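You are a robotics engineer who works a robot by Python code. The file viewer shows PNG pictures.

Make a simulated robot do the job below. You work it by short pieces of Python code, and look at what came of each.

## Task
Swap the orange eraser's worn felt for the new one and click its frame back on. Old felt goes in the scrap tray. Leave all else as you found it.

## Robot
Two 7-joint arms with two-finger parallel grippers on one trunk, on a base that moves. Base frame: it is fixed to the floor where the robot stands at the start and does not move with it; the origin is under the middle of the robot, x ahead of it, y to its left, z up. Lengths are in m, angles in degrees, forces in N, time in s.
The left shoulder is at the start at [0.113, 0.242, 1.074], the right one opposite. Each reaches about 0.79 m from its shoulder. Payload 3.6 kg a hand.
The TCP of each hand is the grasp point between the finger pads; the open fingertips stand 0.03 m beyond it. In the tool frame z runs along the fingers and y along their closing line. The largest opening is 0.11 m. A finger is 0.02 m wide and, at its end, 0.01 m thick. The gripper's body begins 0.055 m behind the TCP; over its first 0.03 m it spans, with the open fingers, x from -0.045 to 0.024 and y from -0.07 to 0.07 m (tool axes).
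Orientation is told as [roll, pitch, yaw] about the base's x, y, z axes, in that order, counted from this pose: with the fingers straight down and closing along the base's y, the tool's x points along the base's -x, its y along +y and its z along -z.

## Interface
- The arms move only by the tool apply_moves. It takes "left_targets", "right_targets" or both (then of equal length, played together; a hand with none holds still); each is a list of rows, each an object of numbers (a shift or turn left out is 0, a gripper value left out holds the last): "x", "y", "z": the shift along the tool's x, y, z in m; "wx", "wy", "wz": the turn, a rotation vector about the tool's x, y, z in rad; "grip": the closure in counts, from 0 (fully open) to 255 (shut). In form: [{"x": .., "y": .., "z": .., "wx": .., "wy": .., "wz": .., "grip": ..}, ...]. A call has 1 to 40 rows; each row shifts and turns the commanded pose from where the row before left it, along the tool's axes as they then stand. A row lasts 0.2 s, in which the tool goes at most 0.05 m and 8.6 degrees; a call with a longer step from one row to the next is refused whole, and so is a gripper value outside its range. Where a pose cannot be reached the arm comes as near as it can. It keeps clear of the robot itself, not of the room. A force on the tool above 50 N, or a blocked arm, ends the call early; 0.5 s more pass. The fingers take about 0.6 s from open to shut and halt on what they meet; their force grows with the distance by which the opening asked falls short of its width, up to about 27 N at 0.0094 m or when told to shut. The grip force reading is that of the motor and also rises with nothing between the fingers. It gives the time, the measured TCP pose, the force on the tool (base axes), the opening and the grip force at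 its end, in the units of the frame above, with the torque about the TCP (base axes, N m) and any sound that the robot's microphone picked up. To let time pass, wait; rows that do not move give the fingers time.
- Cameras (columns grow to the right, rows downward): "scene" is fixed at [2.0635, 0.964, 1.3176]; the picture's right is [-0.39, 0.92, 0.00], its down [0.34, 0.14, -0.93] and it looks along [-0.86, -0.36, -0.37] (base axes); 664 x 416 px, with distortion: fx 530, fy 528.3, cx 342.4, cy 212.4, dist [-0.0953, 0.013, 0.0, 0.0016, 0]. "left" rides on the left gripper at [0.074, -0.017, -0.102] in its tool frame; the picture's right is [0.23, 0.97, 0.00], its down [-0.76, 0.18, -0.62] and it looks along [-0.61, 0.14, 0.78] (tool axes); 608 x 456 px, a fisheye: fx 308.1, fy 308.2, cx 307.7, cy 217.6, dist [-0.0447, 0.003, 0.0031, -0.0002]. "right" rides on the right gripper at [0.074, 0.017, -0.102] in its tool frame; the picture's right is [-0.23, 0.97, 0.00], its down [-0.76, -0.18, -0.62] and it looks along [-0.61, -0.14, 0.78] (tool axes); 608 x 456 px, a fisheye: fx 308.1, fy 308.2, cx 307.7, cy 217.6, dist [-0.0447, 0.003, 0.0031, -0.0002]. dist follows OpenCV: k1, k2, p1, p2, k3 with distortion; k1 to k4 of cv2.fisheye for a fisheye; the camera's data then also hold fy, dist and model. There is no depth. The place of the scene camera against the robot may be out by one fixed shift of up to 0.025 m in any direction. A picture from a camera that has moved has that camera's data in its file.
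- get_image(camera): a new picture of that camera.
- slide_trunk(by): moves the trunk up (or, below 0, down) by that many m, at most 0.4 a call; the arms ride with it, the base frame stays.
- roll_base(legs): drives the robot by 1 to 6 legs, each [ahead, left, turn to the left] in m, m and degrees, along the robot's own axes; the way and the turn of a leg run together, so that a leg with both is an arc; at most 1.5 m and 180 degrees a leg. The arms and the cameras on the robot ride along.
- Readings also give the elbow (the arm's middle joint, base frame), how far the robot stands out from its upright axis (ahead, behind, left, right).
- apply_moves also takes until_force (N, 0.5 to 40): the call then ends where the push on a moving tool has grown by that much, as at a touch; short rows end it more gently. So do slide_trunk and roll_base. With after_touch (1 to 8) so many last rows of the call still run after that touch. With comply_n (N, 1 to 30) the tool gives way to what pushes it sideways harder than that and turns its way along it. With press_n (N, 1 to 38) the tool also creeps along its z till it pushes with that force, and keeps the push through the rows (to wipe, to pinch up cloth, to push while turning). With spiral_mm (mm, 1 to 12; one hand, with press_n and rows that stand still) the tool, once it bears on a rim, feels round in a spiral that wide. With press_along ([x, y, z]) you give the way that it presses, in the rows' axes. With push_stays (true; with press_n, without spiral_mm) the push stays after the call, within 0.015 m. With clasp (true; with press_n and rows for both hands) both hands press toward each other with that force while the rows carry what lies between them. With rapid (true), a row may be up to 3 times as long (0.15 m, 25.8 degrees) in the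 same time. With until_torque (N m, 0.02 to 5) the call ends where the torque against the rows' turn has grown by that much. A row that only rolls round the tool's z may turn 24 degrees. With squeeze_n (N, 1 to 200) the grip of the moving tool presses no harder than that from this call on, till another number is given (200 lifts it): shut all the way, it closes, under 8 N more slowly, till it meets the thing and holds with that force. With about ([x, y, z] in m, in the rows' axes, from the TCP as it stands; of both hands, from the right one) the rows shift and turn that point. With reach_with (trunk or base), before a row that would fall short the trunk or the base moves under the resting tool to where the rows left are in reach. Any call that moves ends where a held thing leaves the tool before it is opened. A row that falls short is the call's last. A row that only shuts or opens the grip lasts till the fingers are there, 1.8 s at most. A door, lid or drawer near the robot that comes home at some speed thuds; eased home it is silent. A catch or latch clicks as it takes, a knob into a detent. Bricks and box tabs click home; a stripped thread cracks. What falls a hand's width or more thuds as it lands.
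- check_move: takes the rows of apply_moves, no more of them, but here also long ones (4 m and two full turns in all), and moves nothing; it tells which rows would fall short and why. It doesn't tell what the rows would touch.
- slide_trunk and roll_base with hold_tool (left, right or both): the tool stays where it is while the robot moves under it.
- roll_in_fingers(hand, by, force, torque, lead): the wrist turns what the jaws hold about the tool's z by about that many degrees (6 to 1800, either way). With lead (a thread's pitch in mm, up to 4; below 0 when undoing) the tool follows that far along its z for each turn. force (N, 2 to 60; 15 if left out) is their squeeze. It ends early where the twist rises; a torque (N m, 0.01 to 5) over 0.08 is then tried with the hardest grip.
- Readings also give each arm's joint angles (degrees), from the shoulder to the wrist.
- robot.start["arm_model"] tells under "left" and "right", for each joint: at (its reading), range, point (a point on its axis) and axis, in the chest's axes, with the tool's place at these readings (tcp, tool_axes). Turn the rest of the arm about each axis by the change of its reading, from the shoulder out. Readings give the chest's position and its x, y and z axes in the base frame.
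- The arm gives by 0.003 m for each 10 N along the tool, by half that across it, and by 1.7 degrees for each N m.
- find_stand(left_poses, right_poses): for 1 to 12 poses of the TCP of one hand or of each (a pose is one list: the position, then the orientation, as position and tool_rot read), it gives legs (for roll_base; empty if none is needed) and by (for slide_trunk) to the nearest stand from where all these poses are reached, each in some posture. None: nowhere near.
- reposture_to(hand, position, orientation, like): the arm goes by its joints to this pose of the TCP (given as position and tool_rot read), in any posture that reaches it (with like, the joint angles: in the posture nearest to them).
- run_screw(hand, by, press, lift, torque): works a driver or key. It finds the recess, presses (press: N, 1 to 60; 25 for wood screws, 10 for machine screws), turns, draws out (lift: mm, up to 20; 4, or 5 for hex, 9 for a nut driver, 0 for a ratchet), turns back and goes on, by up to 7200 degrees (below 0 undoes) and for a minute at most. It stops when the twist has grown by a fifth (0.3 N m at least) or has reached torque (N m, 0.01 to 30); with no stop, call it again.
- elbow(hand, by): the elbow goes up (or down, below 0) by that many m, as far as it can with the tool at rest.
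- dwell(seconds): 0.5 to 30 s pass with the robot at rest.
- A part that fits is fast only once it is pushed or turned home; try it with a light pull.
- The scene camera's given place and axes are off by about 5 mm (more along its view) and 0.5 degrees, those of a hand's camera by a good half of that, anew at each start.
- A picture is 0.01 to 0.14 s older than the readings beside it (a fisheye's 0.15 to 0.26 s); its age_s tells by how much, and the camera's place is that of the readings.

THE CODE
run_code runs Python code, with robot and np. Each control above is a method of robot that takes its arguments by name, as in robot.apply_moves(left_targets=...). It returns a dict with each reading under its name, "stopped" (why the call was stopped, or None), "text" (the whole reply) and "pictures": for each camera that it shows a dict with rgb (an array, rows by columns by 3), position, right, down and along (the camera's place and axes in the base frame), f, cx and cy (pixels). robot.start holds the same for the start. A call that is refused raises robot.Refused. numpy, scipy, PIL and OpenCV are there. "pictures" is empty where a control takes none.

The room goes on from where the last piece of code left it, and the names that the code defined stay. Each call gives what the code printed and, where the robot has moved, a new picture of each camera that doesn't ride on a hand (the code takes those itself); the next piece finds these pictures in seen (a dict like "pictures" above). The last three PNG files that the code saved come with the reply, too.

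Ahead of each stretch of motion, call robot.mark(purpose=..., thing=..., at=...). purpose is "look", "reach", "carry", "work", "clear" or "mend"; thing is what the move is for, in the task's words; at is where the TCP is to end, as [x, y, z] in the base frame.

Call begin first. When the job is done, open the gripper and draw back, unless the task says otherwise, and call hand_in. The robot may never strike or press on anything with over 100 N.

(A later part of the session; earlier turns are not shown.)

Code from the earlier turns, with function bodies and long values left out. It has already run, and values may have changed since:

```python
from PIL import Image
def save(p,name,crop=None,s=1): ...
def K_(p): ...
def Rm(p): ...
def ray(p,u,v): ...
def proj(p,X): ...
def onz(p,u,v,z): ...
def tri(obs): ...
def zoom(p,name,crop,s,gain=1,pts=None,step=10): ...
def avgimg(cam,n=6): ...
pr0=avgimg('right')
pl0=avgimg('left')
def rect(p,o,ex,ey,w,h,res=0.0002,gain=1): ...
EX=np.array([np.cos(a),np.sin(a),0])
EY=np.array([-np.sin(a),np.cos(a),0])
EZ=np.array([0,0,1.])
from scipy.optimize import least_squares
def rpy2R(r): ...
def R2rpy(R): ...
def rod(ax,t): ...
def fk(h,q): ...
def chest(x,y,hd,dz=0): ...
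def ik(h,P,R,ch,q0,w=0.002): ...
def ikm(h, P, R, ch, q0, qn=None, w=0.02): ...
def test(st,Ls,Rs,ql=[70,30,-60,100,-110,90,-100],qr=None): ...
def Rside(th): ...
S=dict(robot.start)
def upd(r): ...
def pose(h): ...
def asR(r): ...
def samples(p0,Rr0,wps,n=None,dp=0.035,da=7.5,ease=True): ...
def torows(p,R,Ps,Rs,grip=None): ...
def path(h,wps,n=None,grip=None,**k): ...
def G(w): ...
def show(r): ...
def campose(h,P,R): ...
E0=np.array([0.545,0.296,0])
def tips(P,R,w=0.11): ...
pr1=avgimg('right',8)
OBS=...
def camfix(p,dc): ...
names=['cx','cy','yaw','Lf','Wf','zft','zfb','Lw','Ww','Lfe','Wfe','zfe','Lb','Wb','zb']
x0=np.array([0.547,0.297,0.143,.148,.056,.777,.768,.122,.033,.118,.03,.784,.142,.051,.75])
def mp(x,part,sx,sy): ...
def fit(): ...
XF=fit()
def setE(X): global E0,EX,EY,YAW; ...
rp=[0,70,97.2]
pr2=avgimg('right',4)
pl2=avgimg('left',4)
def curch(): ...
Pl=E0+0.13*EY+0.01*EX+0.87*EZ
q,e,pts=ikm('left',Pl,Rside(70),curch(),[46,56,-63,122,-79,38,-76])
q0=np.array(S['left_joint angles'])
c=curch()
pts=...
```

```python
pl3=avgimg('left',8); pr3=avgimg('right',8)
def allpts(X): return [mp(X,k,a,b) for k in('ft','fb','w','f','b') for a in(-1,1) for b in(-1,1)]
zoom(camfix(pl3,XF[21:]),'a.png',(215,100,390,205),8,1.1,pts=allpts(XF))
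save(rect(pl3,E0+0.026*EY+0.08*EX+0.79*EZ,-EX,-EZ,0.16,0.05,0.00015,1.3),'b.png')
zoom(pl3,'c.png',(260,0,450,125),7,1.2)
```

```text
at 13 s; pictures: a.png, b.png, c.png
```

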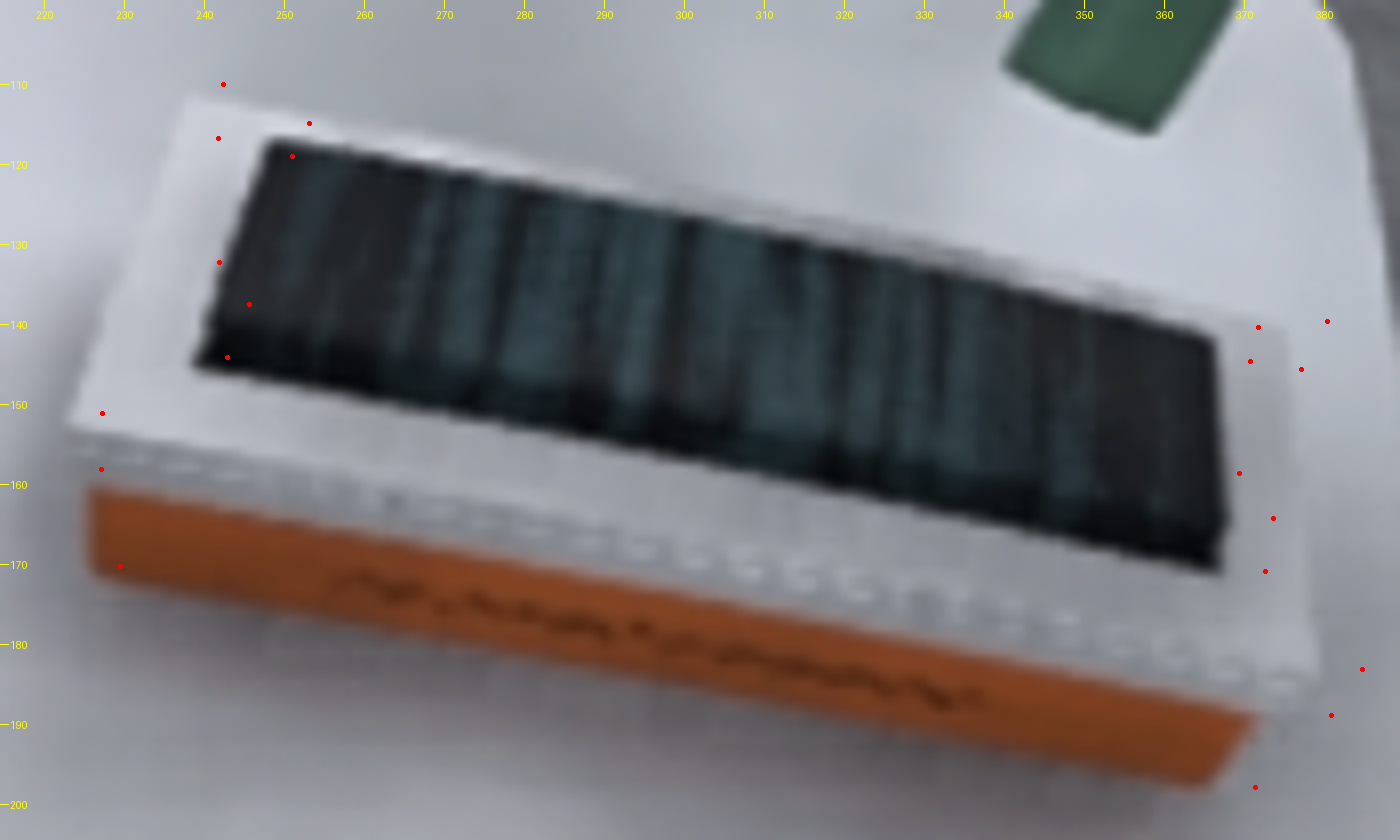

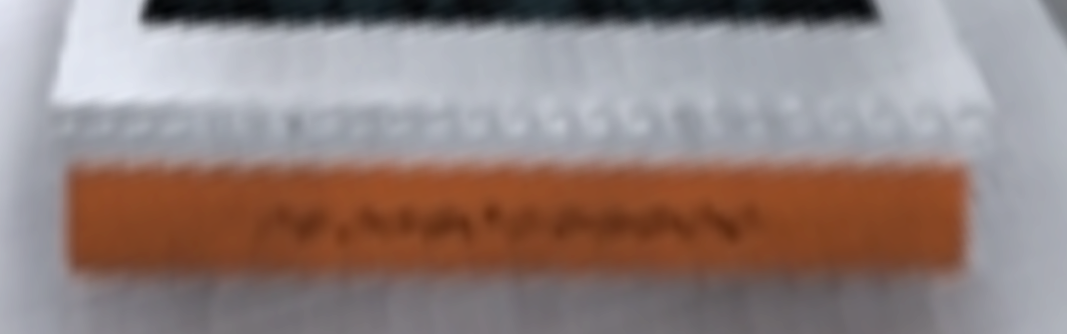

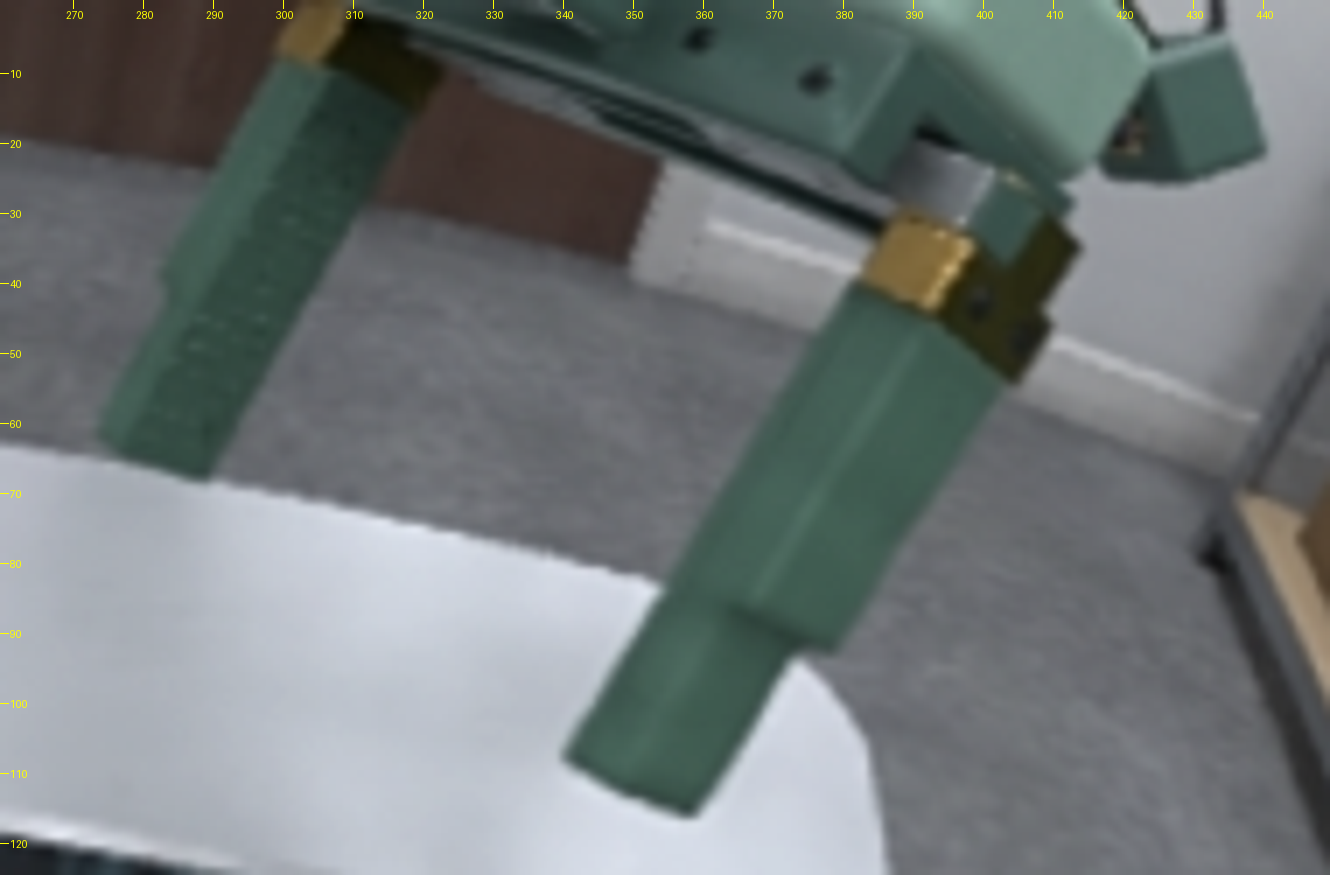

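```python
def tipc(h,P,R,w): return [np.array(P)+asR(R)@np.array([x,s*w/2,0.03]) for s in(-1,1) for x in(.01,-.01)]
PR3=pose('right'); PL3=pose('left')
def multi(items,name,s=12,gain=1.5):
    ims=[]
    for p,crop,pts in items:
        zoom(p,'/tmp/t.png',crop,s,gain,pts=pts,step=5); ims.append(Image.open('/tmp/t.png').copy())
    W=sum(i.width for i in ims); o=Image.new('RGB',(W,max(i.height for i in ims))); x=0
    for i in ims: o.paste(i,(x,0)); x+=i.width
    o.save(name)
multi([(pr3,(165,163,215,213),tipc('right',*PR3,.11)),(pr3,(400,115,450,170),tipc('right',*PR3,.11))],'a.png')
multi([(pl3,(170,122,220,177),tipc('left',*PL3,.11)),(pl3,(388,170,438,222),tipc('left',*PL3,.11))],'b.png',gain=1.1)
print(proj(pr3,tipc('right',*PR3,.11)),proj(pl3,tipc('left',*PL3,.11)))
zoom(camfix(pr3,XF[15:21]),'c.png',(285,5,495,210),6,1.3,pts=allpts(XF))
```

```text
[[199.6846 176.6307]
 [213.9608 206.4802]
 [413.6862 132.3134]
 [415.7292 167.4965]] [[199.1811 130.906 ]
 [197.1783 166.3056]
 [414.6047 176.0078]
 [400.2347 206.1548]]
at 13 s; pictures: t.png, b.png, c.png
```

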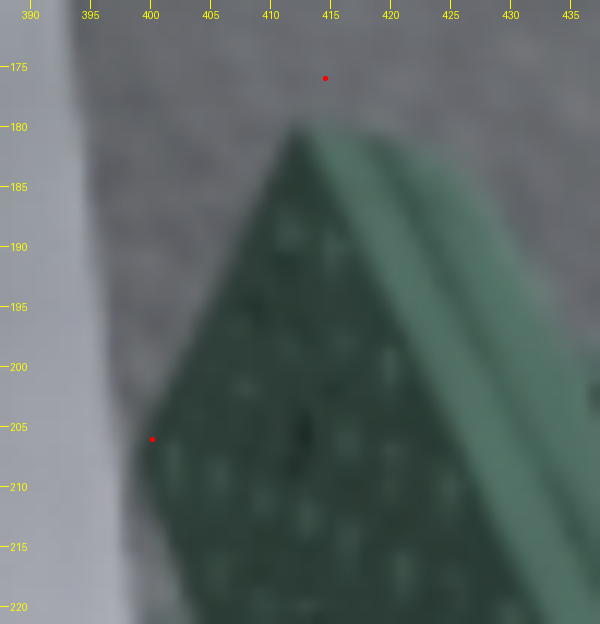

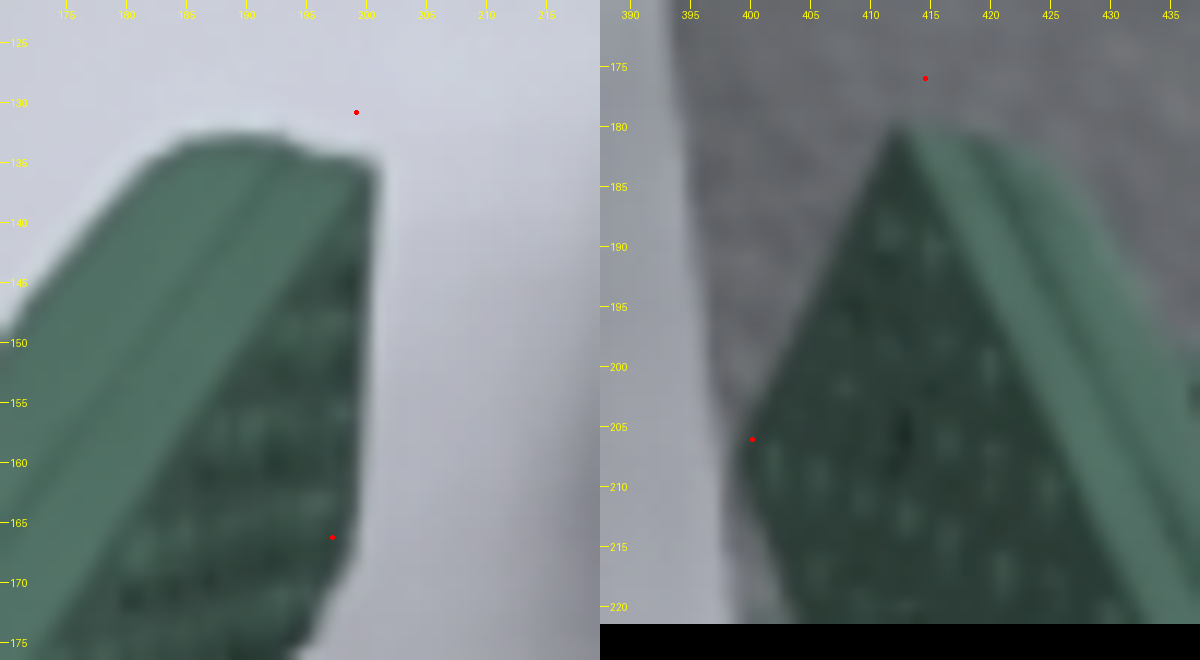

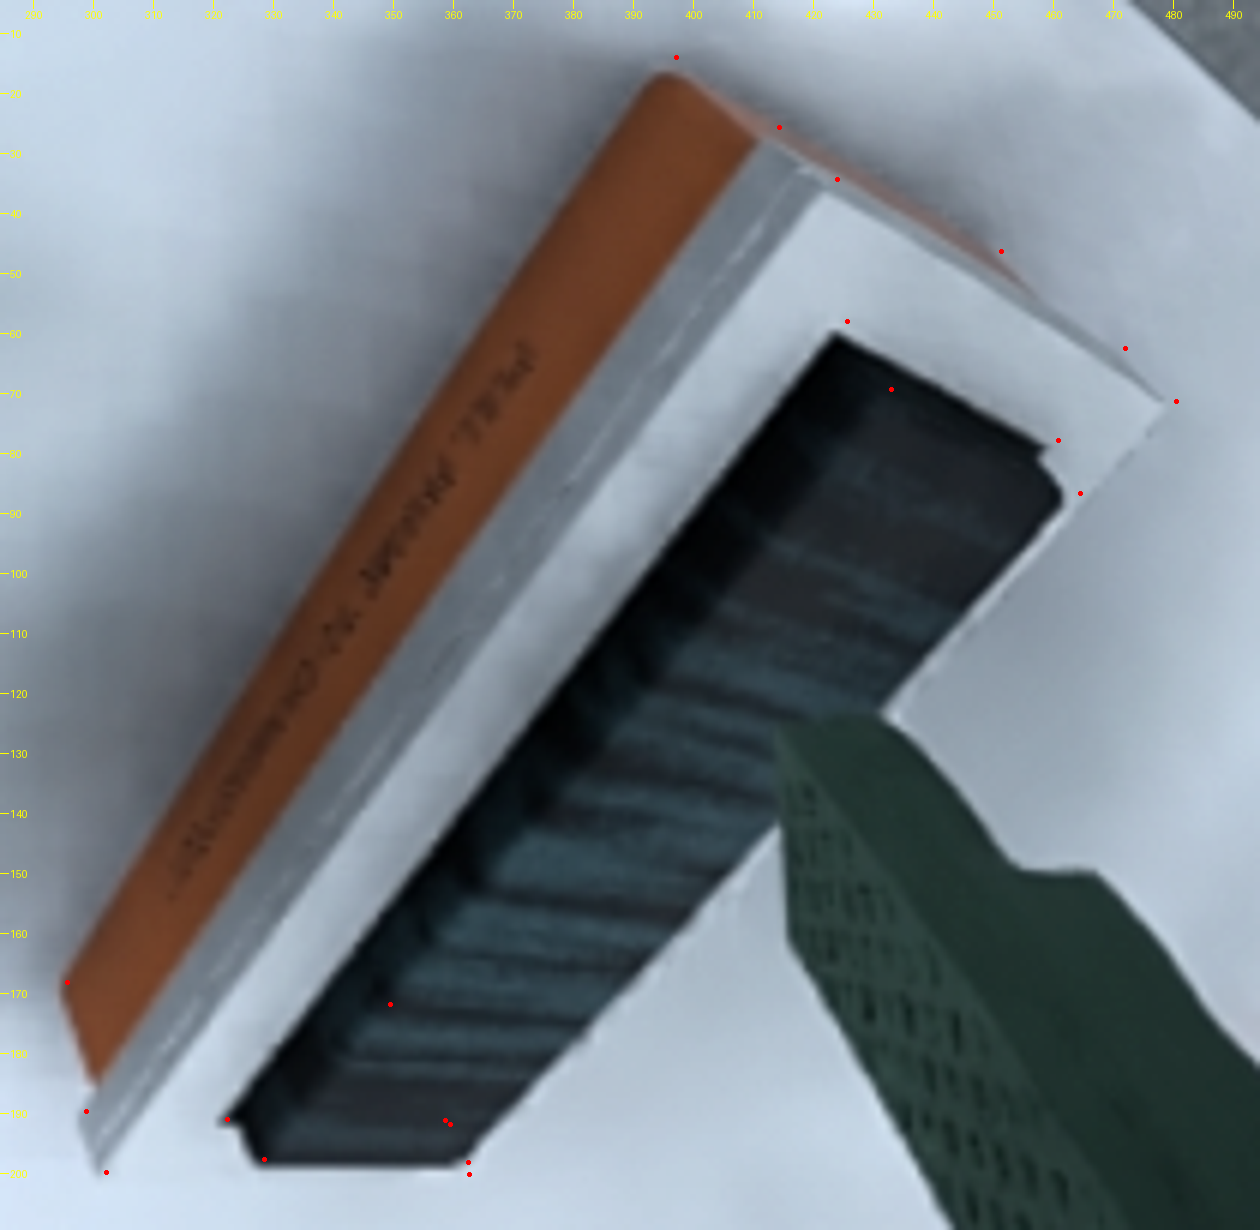

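View /workdir/runs/start0/a.png

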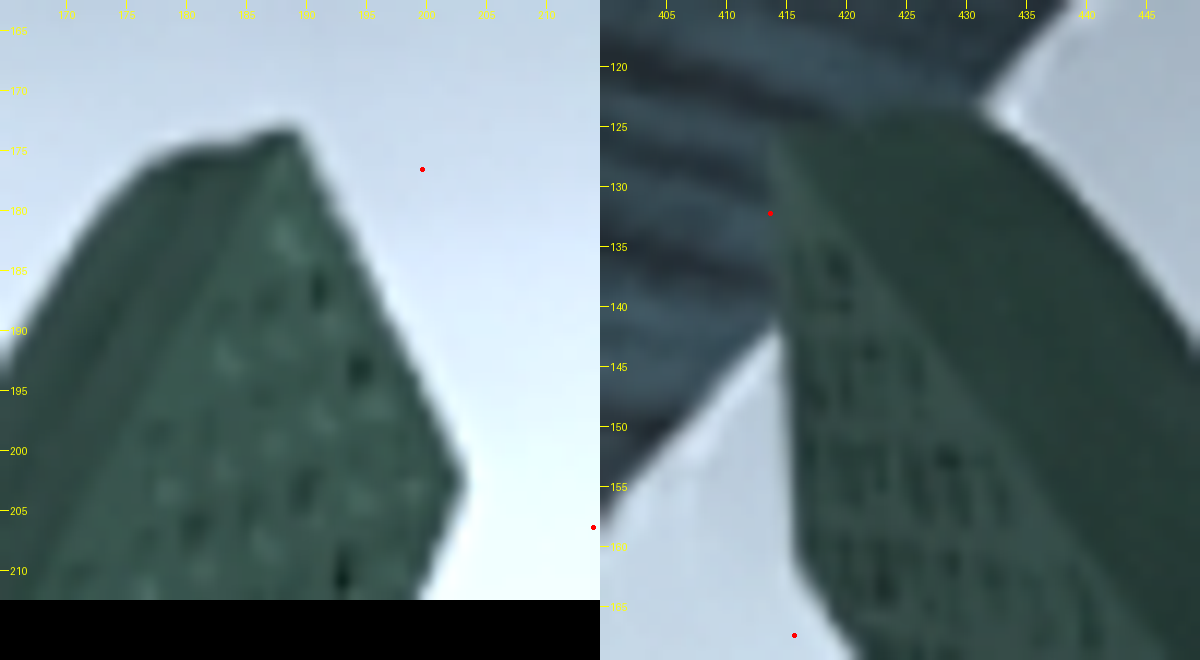

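```python
OBS+=[(pl3,'ft',1,-1,237.8,111.2),(pl3,'ft',1,1,222.7,152.3),(pl3,'ft',-1,1,379.3,182.8),(pl3,'ft',-1,-1,375.2,140.3),(pl3,'w',1,1,238.3,145.3),(pl3,'w',-1,1,367.3,171.5),(pl3,'f',1,-1,248,116.3),(pl3,'f',-1,-1,366.6,141.2),(pl3,'b',1,1,225.3,171.5),(pl3,'b',-1,1,366.2,198.5),
(pr3,'ft',-1,-1,421.8,36),(pr3,'ft',-1,1,478.8,71.8),(pr3,'ft',1,-1,301,200.7),(pr3,'w',-1,-1,423.5,59.3),(pr3,'w',-1,1,459,78.8),(pr3,'w',1,-1,320.7,192),(pr3,'f',1,1,361,199)]
LEFTS=[pl0,pl3]
TIPS={'right':(pr3,PR3,[(189.2,172.5),(203.4,202.7),(413.5,125.3),(415.7,161.2)]),'left':(pl3,PL3,[(201.2,134.7),(199.2,168),(412.2,179.5),(398.8,207.7)])}
PRE=[pr0,pr1,pl0]
def fit():
    def f(v):
        r=[]
        for p,part,sx,sy,u,vv in OBS:
            dc=v[21:27] if any(p is q for q in LEFTS) else v[15:21]
            X=mp(v,part,sx,sy)
            for i,q in enumerate(PRE):
                if p is q: X=X+v[29+3*i:32+3*i]
            r+=list((proj(camfix(p,dc),X)[0]-[u,vv])/0.5)
        for h,(p,(P,R),uv) in TIPS.items():
            dc=v[21:27] if h=='left' else v[15:21]
            X=[P+R@np.array([x*v[27],s*0.055,v[28]]) for s in(-1,1) for x in(1,-1)]
            r+=list(((proj(camfix(p,dc),X)-uv)/0.5).ravel())
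        sg=np.array([.002,.002,.004]+[.005]*3)
        return np.r_[r,v[15:21]/sg,v[21:27]/sg,(v[27]-.01)/.001,(v[28]-.03)/.001,v[29:]/0.001]
    s=least_squares(f,np.r_[x0,np.zeros(12),.01,.03,np.zeros(9)],x_scale=0.001); sd=np.sqrt(np.diag(np.linalg.inv(s.jac.T@s.jac)))
    print({n:(round(float(a),4),round(float(b),4)) for n,a,b in zip(names,s.x,sd)}); print('yaw',np.degrees(s.x[2]),s.x[15:21],s.x[21:27],s.x[27:]); print((s.fun[:-23]*.5).round(1)); return s.x
XF=fit(); setE(XF); DC={'right':XF[15:21],'left':XF[21:27]}
def shot(h,n=6): return camfix(avgimg(h,n),DC[h])
```

```text
{'cx': (0.5463, 0.0002), 'cy': (0.2939, 0.0003), 'yaw': (0.134, 0.0024), 'Lf': (0.1397, 0.0004), 'Wf': (0.0563, 0.0003), 'zft': (0.7801, 0.0003), 'zfb': (0.771, 0.0004), 'Lw': (0.1174, 0.0004), 'Ww': (0.0344, 0.0004), 'Lfe': (0.1142, 0.0004), 'Wfe': (0.0309, 0.0005), 'zfe': (0.7872, 0.0004), 'Lb': (0.1363, 0.0005), 'Wb': (0.0517, 0.0006), 'zb': (0.752, 0.0004)}
yaw 7.680090808135698 [ 0.0017  0.0015  0.0071 -0.0048  0.0084  0.0004] [-0.0001 -0.0008 -0.0042 -0.0047  0.0015 -0.0048] [ 0.0096  0.0288 -0.0007 -0.0005 -0.0009 -0.0012  0.0005  0.0001 -0.0009 -0.0004 -0.0006]
[ 0.2 -0.1 -0.3 -0.   0.1  0.   0.2 -0.4  0.5 -0.2  0.1  0.1 -0.1  0.2  0.1  0.2 -0.1  0.2 -0.2  0.1 -0.2 -0.2 -0.5  0.1  0.1  0.2  0.2 -0.1  0.4  0.4 -0.2
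  0.1 -0.   0.4 -0.3  0.   0.  -0.3 -0.1 -0.2  0.2  0.2  0.  -0.4 -0.   0.   0.   0.6  0.1 -0.1 -0.1  0.   0.1  0.2 -0.1  0.6  0.  -0.1 -0.1  0.2 -0.  -0.1
  0.3 -0.2  0.  -0.2 -0.1 -0.2 -0.  -0.3  0.1 -0.3  0.   0.2 -0.1  0.   0.1 -0.   0.1 -0.1  0.1 -0.2 -0.1 -0.1 -0.1  0.1  0.4 -0.1 -0.   0.1 -0.2  0.1  0.
 -0.1 -0.  -0.2  0.1  0.1 -0.2  0. ]
at 13 s; pictures: none, as the robot has not moved
```

```python
RV=rpy2R([0,0,YAW]); RS=Rside(70)
PG=E0+0.7995*EZ
PLh=E0+0.027*EY+0.815*EZ
n=14
rr=path('right',[(E0-0.004*EY+0.836*EZ,RV),(PG,RV)],n=n,grip=G(0.078),dp=0.02)
rl=path('left',[(E0+0.06*EY+0.828*EZ,RS),(PLh,RS)],n=n,grip=G(0.07))
print(robot.check_move(left_targets=rl,right_targets=rr)['text'])
Ps,Rs=samples(*pose('right'),[(E0-0.004*EY+0.836*EZ,RV),(PG,RV)],n,dp=0.02)
for P,R in zip(Ps,Rs):
    t=tips(P,R,0.078); print(((t[4:6].mean(0)-E0)@EY).round(4),t[4:,2].min().round(4),((t[:2].mean(0)-E0)@EY).round(4),t[:4,2].min().round(4))
```

```text
every row is in reach
-0.0298 0.8061 -0.092 0.7899
-0.0206 0.8073 -0.0852 0.7913
-0.0093 0.8083 -0.0769 0.7932
0.0008 0.8089 -0.0694 0.7949
0.0097 0.8091 -0.0627 0.7966
0.0174 0.809 -0.0569 0.7982
0.0238 0.8086 -0.052 0.7999
0.0289 0.8079 -0.0481 0.8016
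0.0325 0.8072 -0.0452 0.8035
0.0347 0.8062 -0.0433 0.8055
0.0365 0.8023 -0.0415 0.8023
0.0382 0.7888 -0.0398 0.7888
0.0389 0.7761 -0.0391 0.7761
0.039 0.7695 -0.039 0.7695
at 13 s; pictures: scene
```

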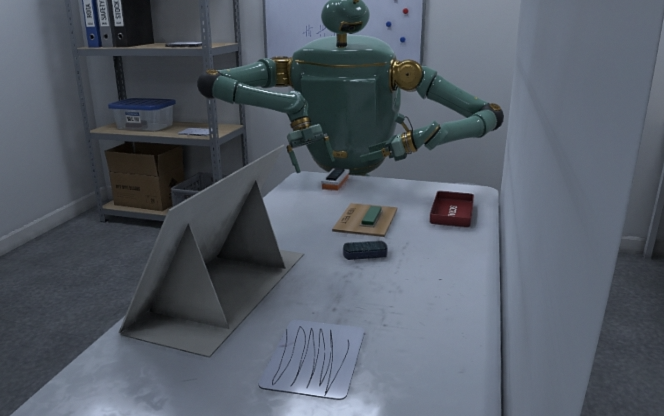

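```python
def brief(r,hs=('left','right')):
    upd(r)
    for h in hs:
        P=np.array(r[h+'_position']); print(h,P,'s,t=',round((P-E0)@EX,4),round((P-E0)@EY,4),r[h+'_tool_rot'],'F',r[h+'_ft_force'],'T',r[h+'_torque'],'w',r[h+'_width'],'ff',r[h+'_finger_force'],'q',r[h+'_joint angles'],'elb',r[h+'_elbow'])
    known=('left_','right_','trunk','robot x','stands','chest')
    print([l for l in r['text'].split('\n') if not l.startswith(known)],'stopped',r['stopped'])
robot.mark(purpose='reach',thing="orange eraser's frame",at=PG.tolist())
brief(robot.apply_moves(left_targets=rl,right_targets=rr))
pr4=shot('right'); pl4=shot('left')
zoom(pr4,'a.png',(130,0,490,290),4,1.3,pts=allpts(XF),step=20); zoom(pl4,'b.png',(130,40,490,290),4,1.1,pts=allpts(XF),step=20)
```

```text
left [0.5432 0.3213 0.813 ] s,t= 0.0006 0.0276 [0.4, 69.8, 98.1] F [-0.2, 0.0, 0.0] T [0.02, 0.0, 0.01] w 0.0701 ff 0.1 q [34.0, 52.0, -45.0, 122.0, -88.3, 50.3, -74.7] elb [0.2979, 0.688, 0.8801]
right [0.5465 0.2925 0.7992] s,t= 0.0 -0.0014 [0.1, 0.2, 7.7] F [-0.8, 0.8, -0.2] T [-0.03, -0.01, -0.03] w 0.0782 ff 0.0 q [102.7, 2.8, -103.0, 103.3, -123.1, 92.8, -107.2] elb [0.6074, 0.0177, 1.055]
['time: 16.2', "left joints allow a turn about the tool's z of: [90.0, -250.0]", "right joints allow a turn about the tool's z of: [300.0, -70.0]"] stopped None
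at 16 s; pictures: scene, a.png, b.png
```

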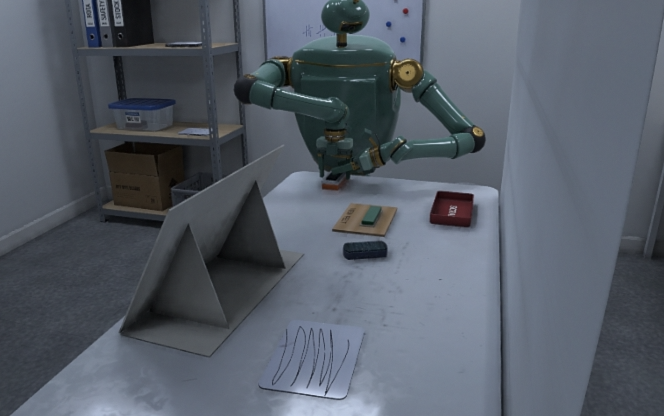

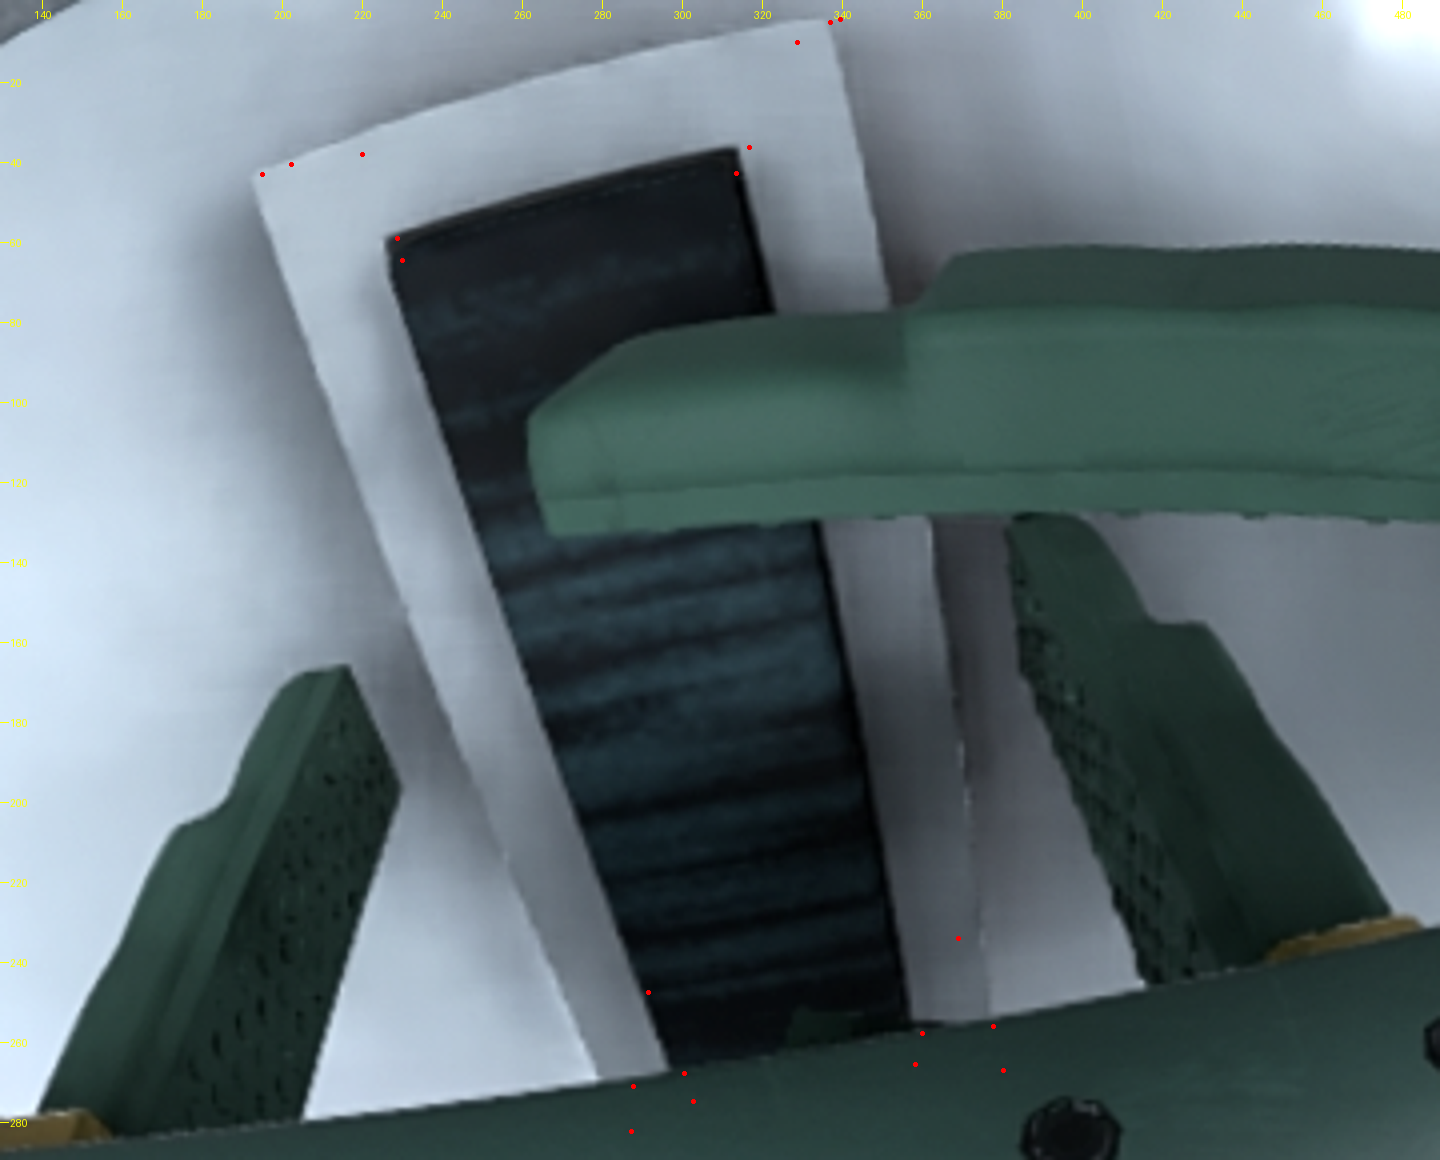

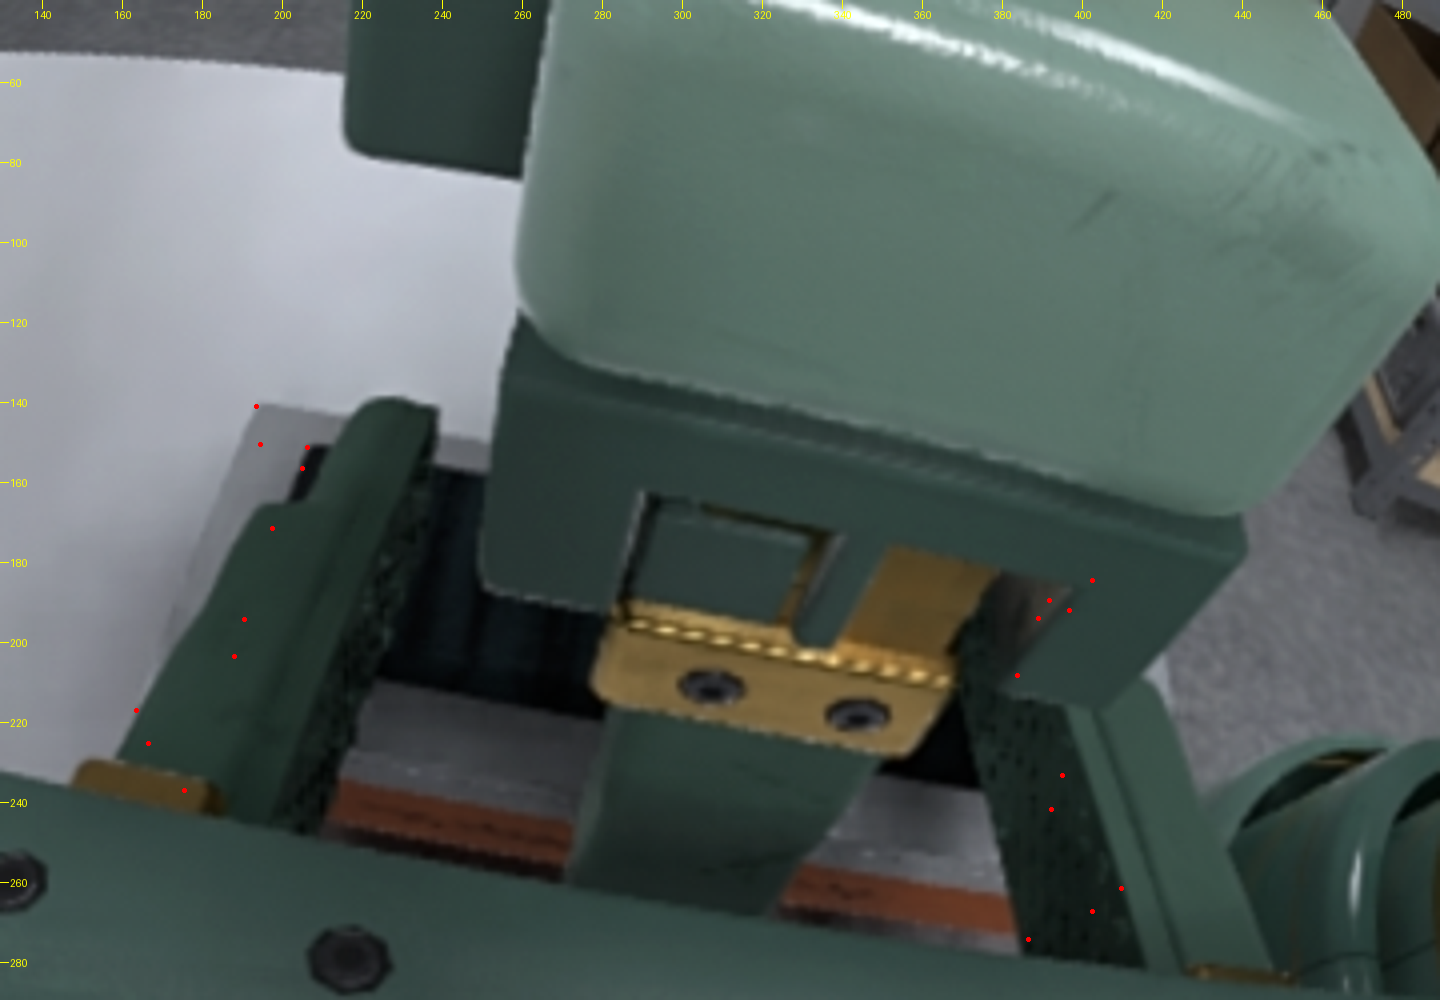

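```python
robot.mark(purpose='reach',thing="orange eraser's frame",at=PG.tolist())
brief(robot.apply_moves(right_targets=[dict(grip=255)]))
PG_act=pose('right')
pr5=shot('right'); zoom(pr5,'a.png',(130,0,490,290),4,1.3,pts=allpts(XF),step=20)
if 0.05<S['right_width']<0.058:
    P,R=pose('left'); d=R.T@(-EZ)
    robot.mark(purpose='work',thing='orange eraser',at=(P-0.006*EZ).tolist())
    rows=[dict(x=float(d[0]*0.002),y=float(d[1]*.002),z=float(d[2]*.002))]*2+[dict(x=0)]*4
    brief(robot.apply_moves(left_targets=rows,press_n=20,press_along=d.tolist(),push_stays=True))
    pr6=shot('right'); zoom(pr6,'b.png',(130,0,490,290),4,1.3,pts=allpts(XF),step=20)
```

```text
left [0.5431 0.3215 0.813 ] s,t= 0.0005 0.0278 [0.4, 69.8, 98.1] F [-0.7, 0.1, 0.5] T [0.02, -0.02, 0.01] w 0.0701 ff 0.1 q [33.9, 52.1, -45.0, 122.0, -88.3, 50.3, -74.8] elb [0.2979, 0.688, 0.8801]
right [0.5471 0.2923 0.7993] s,t= 0.0006 -0.0017 [0.1, 0.2, 7.7] F [0.4, -0.1, -0.3] T [-0.07, 0.05, -0.04] w 0.0563 ff 27.2 q [102.7, 2.7, -103.1, 103.3, -123.1, 92.8, -107.1] elb [0.6074, 0.0177, 1.055]
['time: 17.2', "right joints allow a turn about the tool's z of: [300.0, -70.0]"] stopped None
left [0.543  0.3209 0.8045] s,t= 0.0004 0.0272 [0.0, 71.1, 97.8] F [0.8, -0.2, 20.6] T [-0.54, 0.0, -0.01] w 0.0701 ff 0.0 q [32.5, 51.1, -44.7, 120.3, -86.2, 50.2, -78.6] elb [0.2908, 0.683, 0.8752]
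right [0.5469 0.2923 0.7992] s,t= 0.0004 -0.0017 [0.0, 0.2, 7.7] F [2.7, 0.8, -0.3] T [-0.08, 0.07, 0.0] w 0.0563 ff 27.3 q [102.6, 2.7, -103.1, 103.1, -123.1, 92.7, -107.3] elb [0.6074, 0.0177, 1.055]
['time: 18.6', "left joints allow a turn about the tool's z of: [90.0, -250.0]"] stopped None
at 19 s; pictures: scene, a.png, b.png
```

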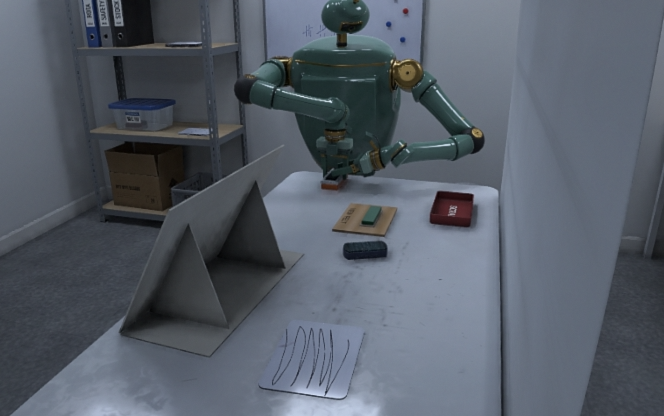

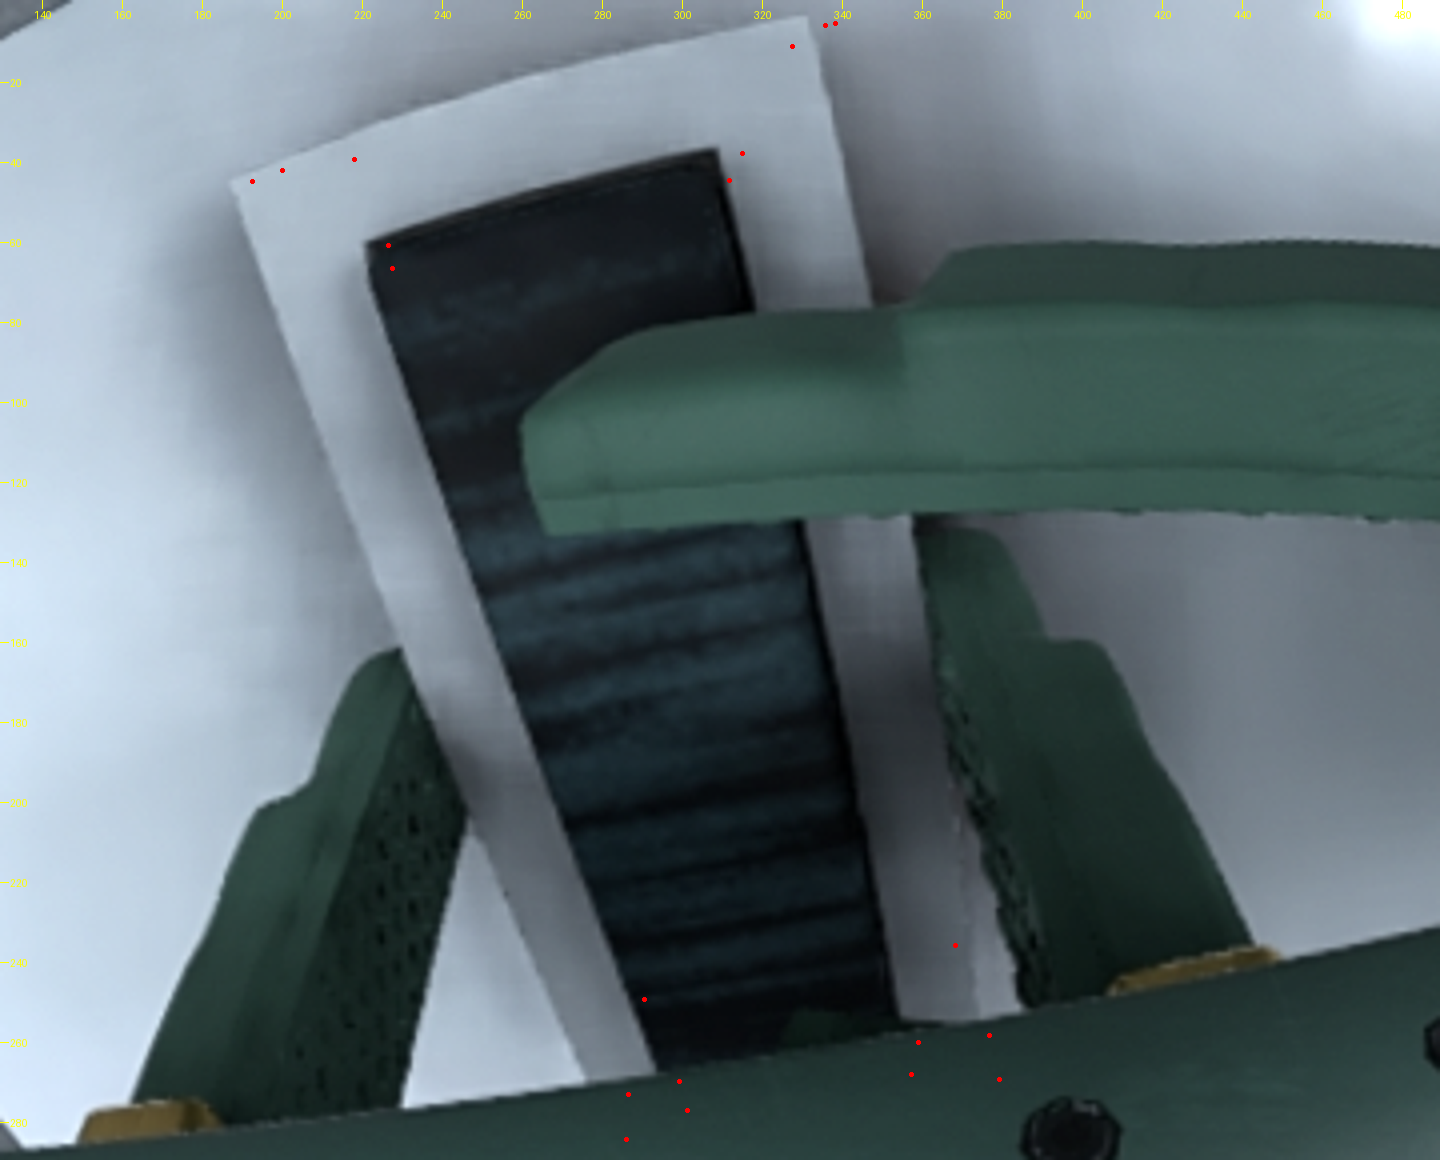

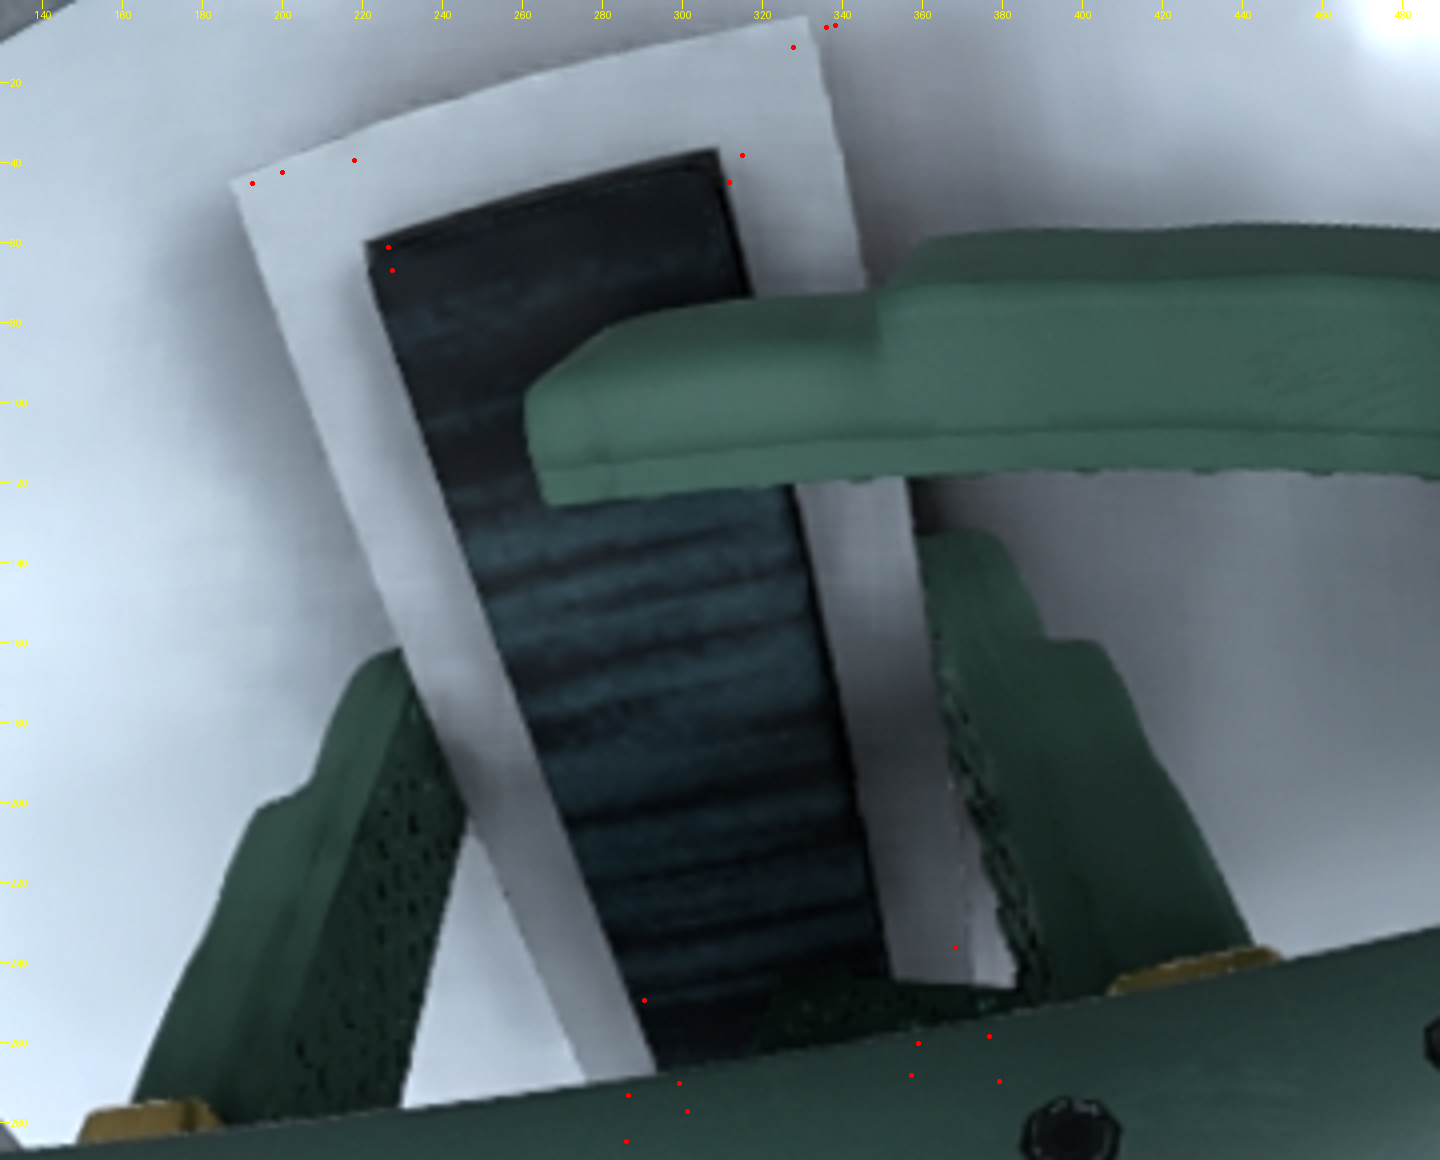

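```python
PG_act=pose('right')
robot.mark(purpose='work',thing="orange eraser's frame",at=(PG_act[0]+0.008*EZ).tolist())
brief(robot.apply_moves(right_targets=[dict(z=-0.001)]*8,until_force=22))
pr7=shot('right'); pl7=shot('left'); zoom(pr7,'a.png',(130,0,490,290),4,1.3,step=20); zoom(pl7,'b.png',(130,100,490,290),4,1.4,step=20)
```

```text
left [0.5431 0.3211 0.8046] s,t= 0.0005 0.0274 [-0.1, 71.0, 97.6] F [0.0, 1.1, 19.8] T [-0.48, 0.0, 0.0] w 0.0701 ff 0.0 q [32.6, 51.2, -44.8, 120.3, -86.3, 50.2, -78.5] elb [0.2967, 0.6859, 0.88]
right [0.5462 0.2932 0.8062] s,t= -0.0002 -0.0007 [0.1, 0.1, 7.9] F [0.8, -2.9, -2.2] T [-0.05, -0.03, 0.06] w 0.0563 ff 26.8 q [103.5, 2.6, -102.6, 103.4, -122.5, 93.2, -107.3] elb [0.6097, 0.016, 1.0555]
['time: 20.6', "right joints allow a turn about the tool's z of: [300.0, -70.0]", 'heard: pop'] stopped None
at 21 s; pictures: scene, a.png, b.png
```

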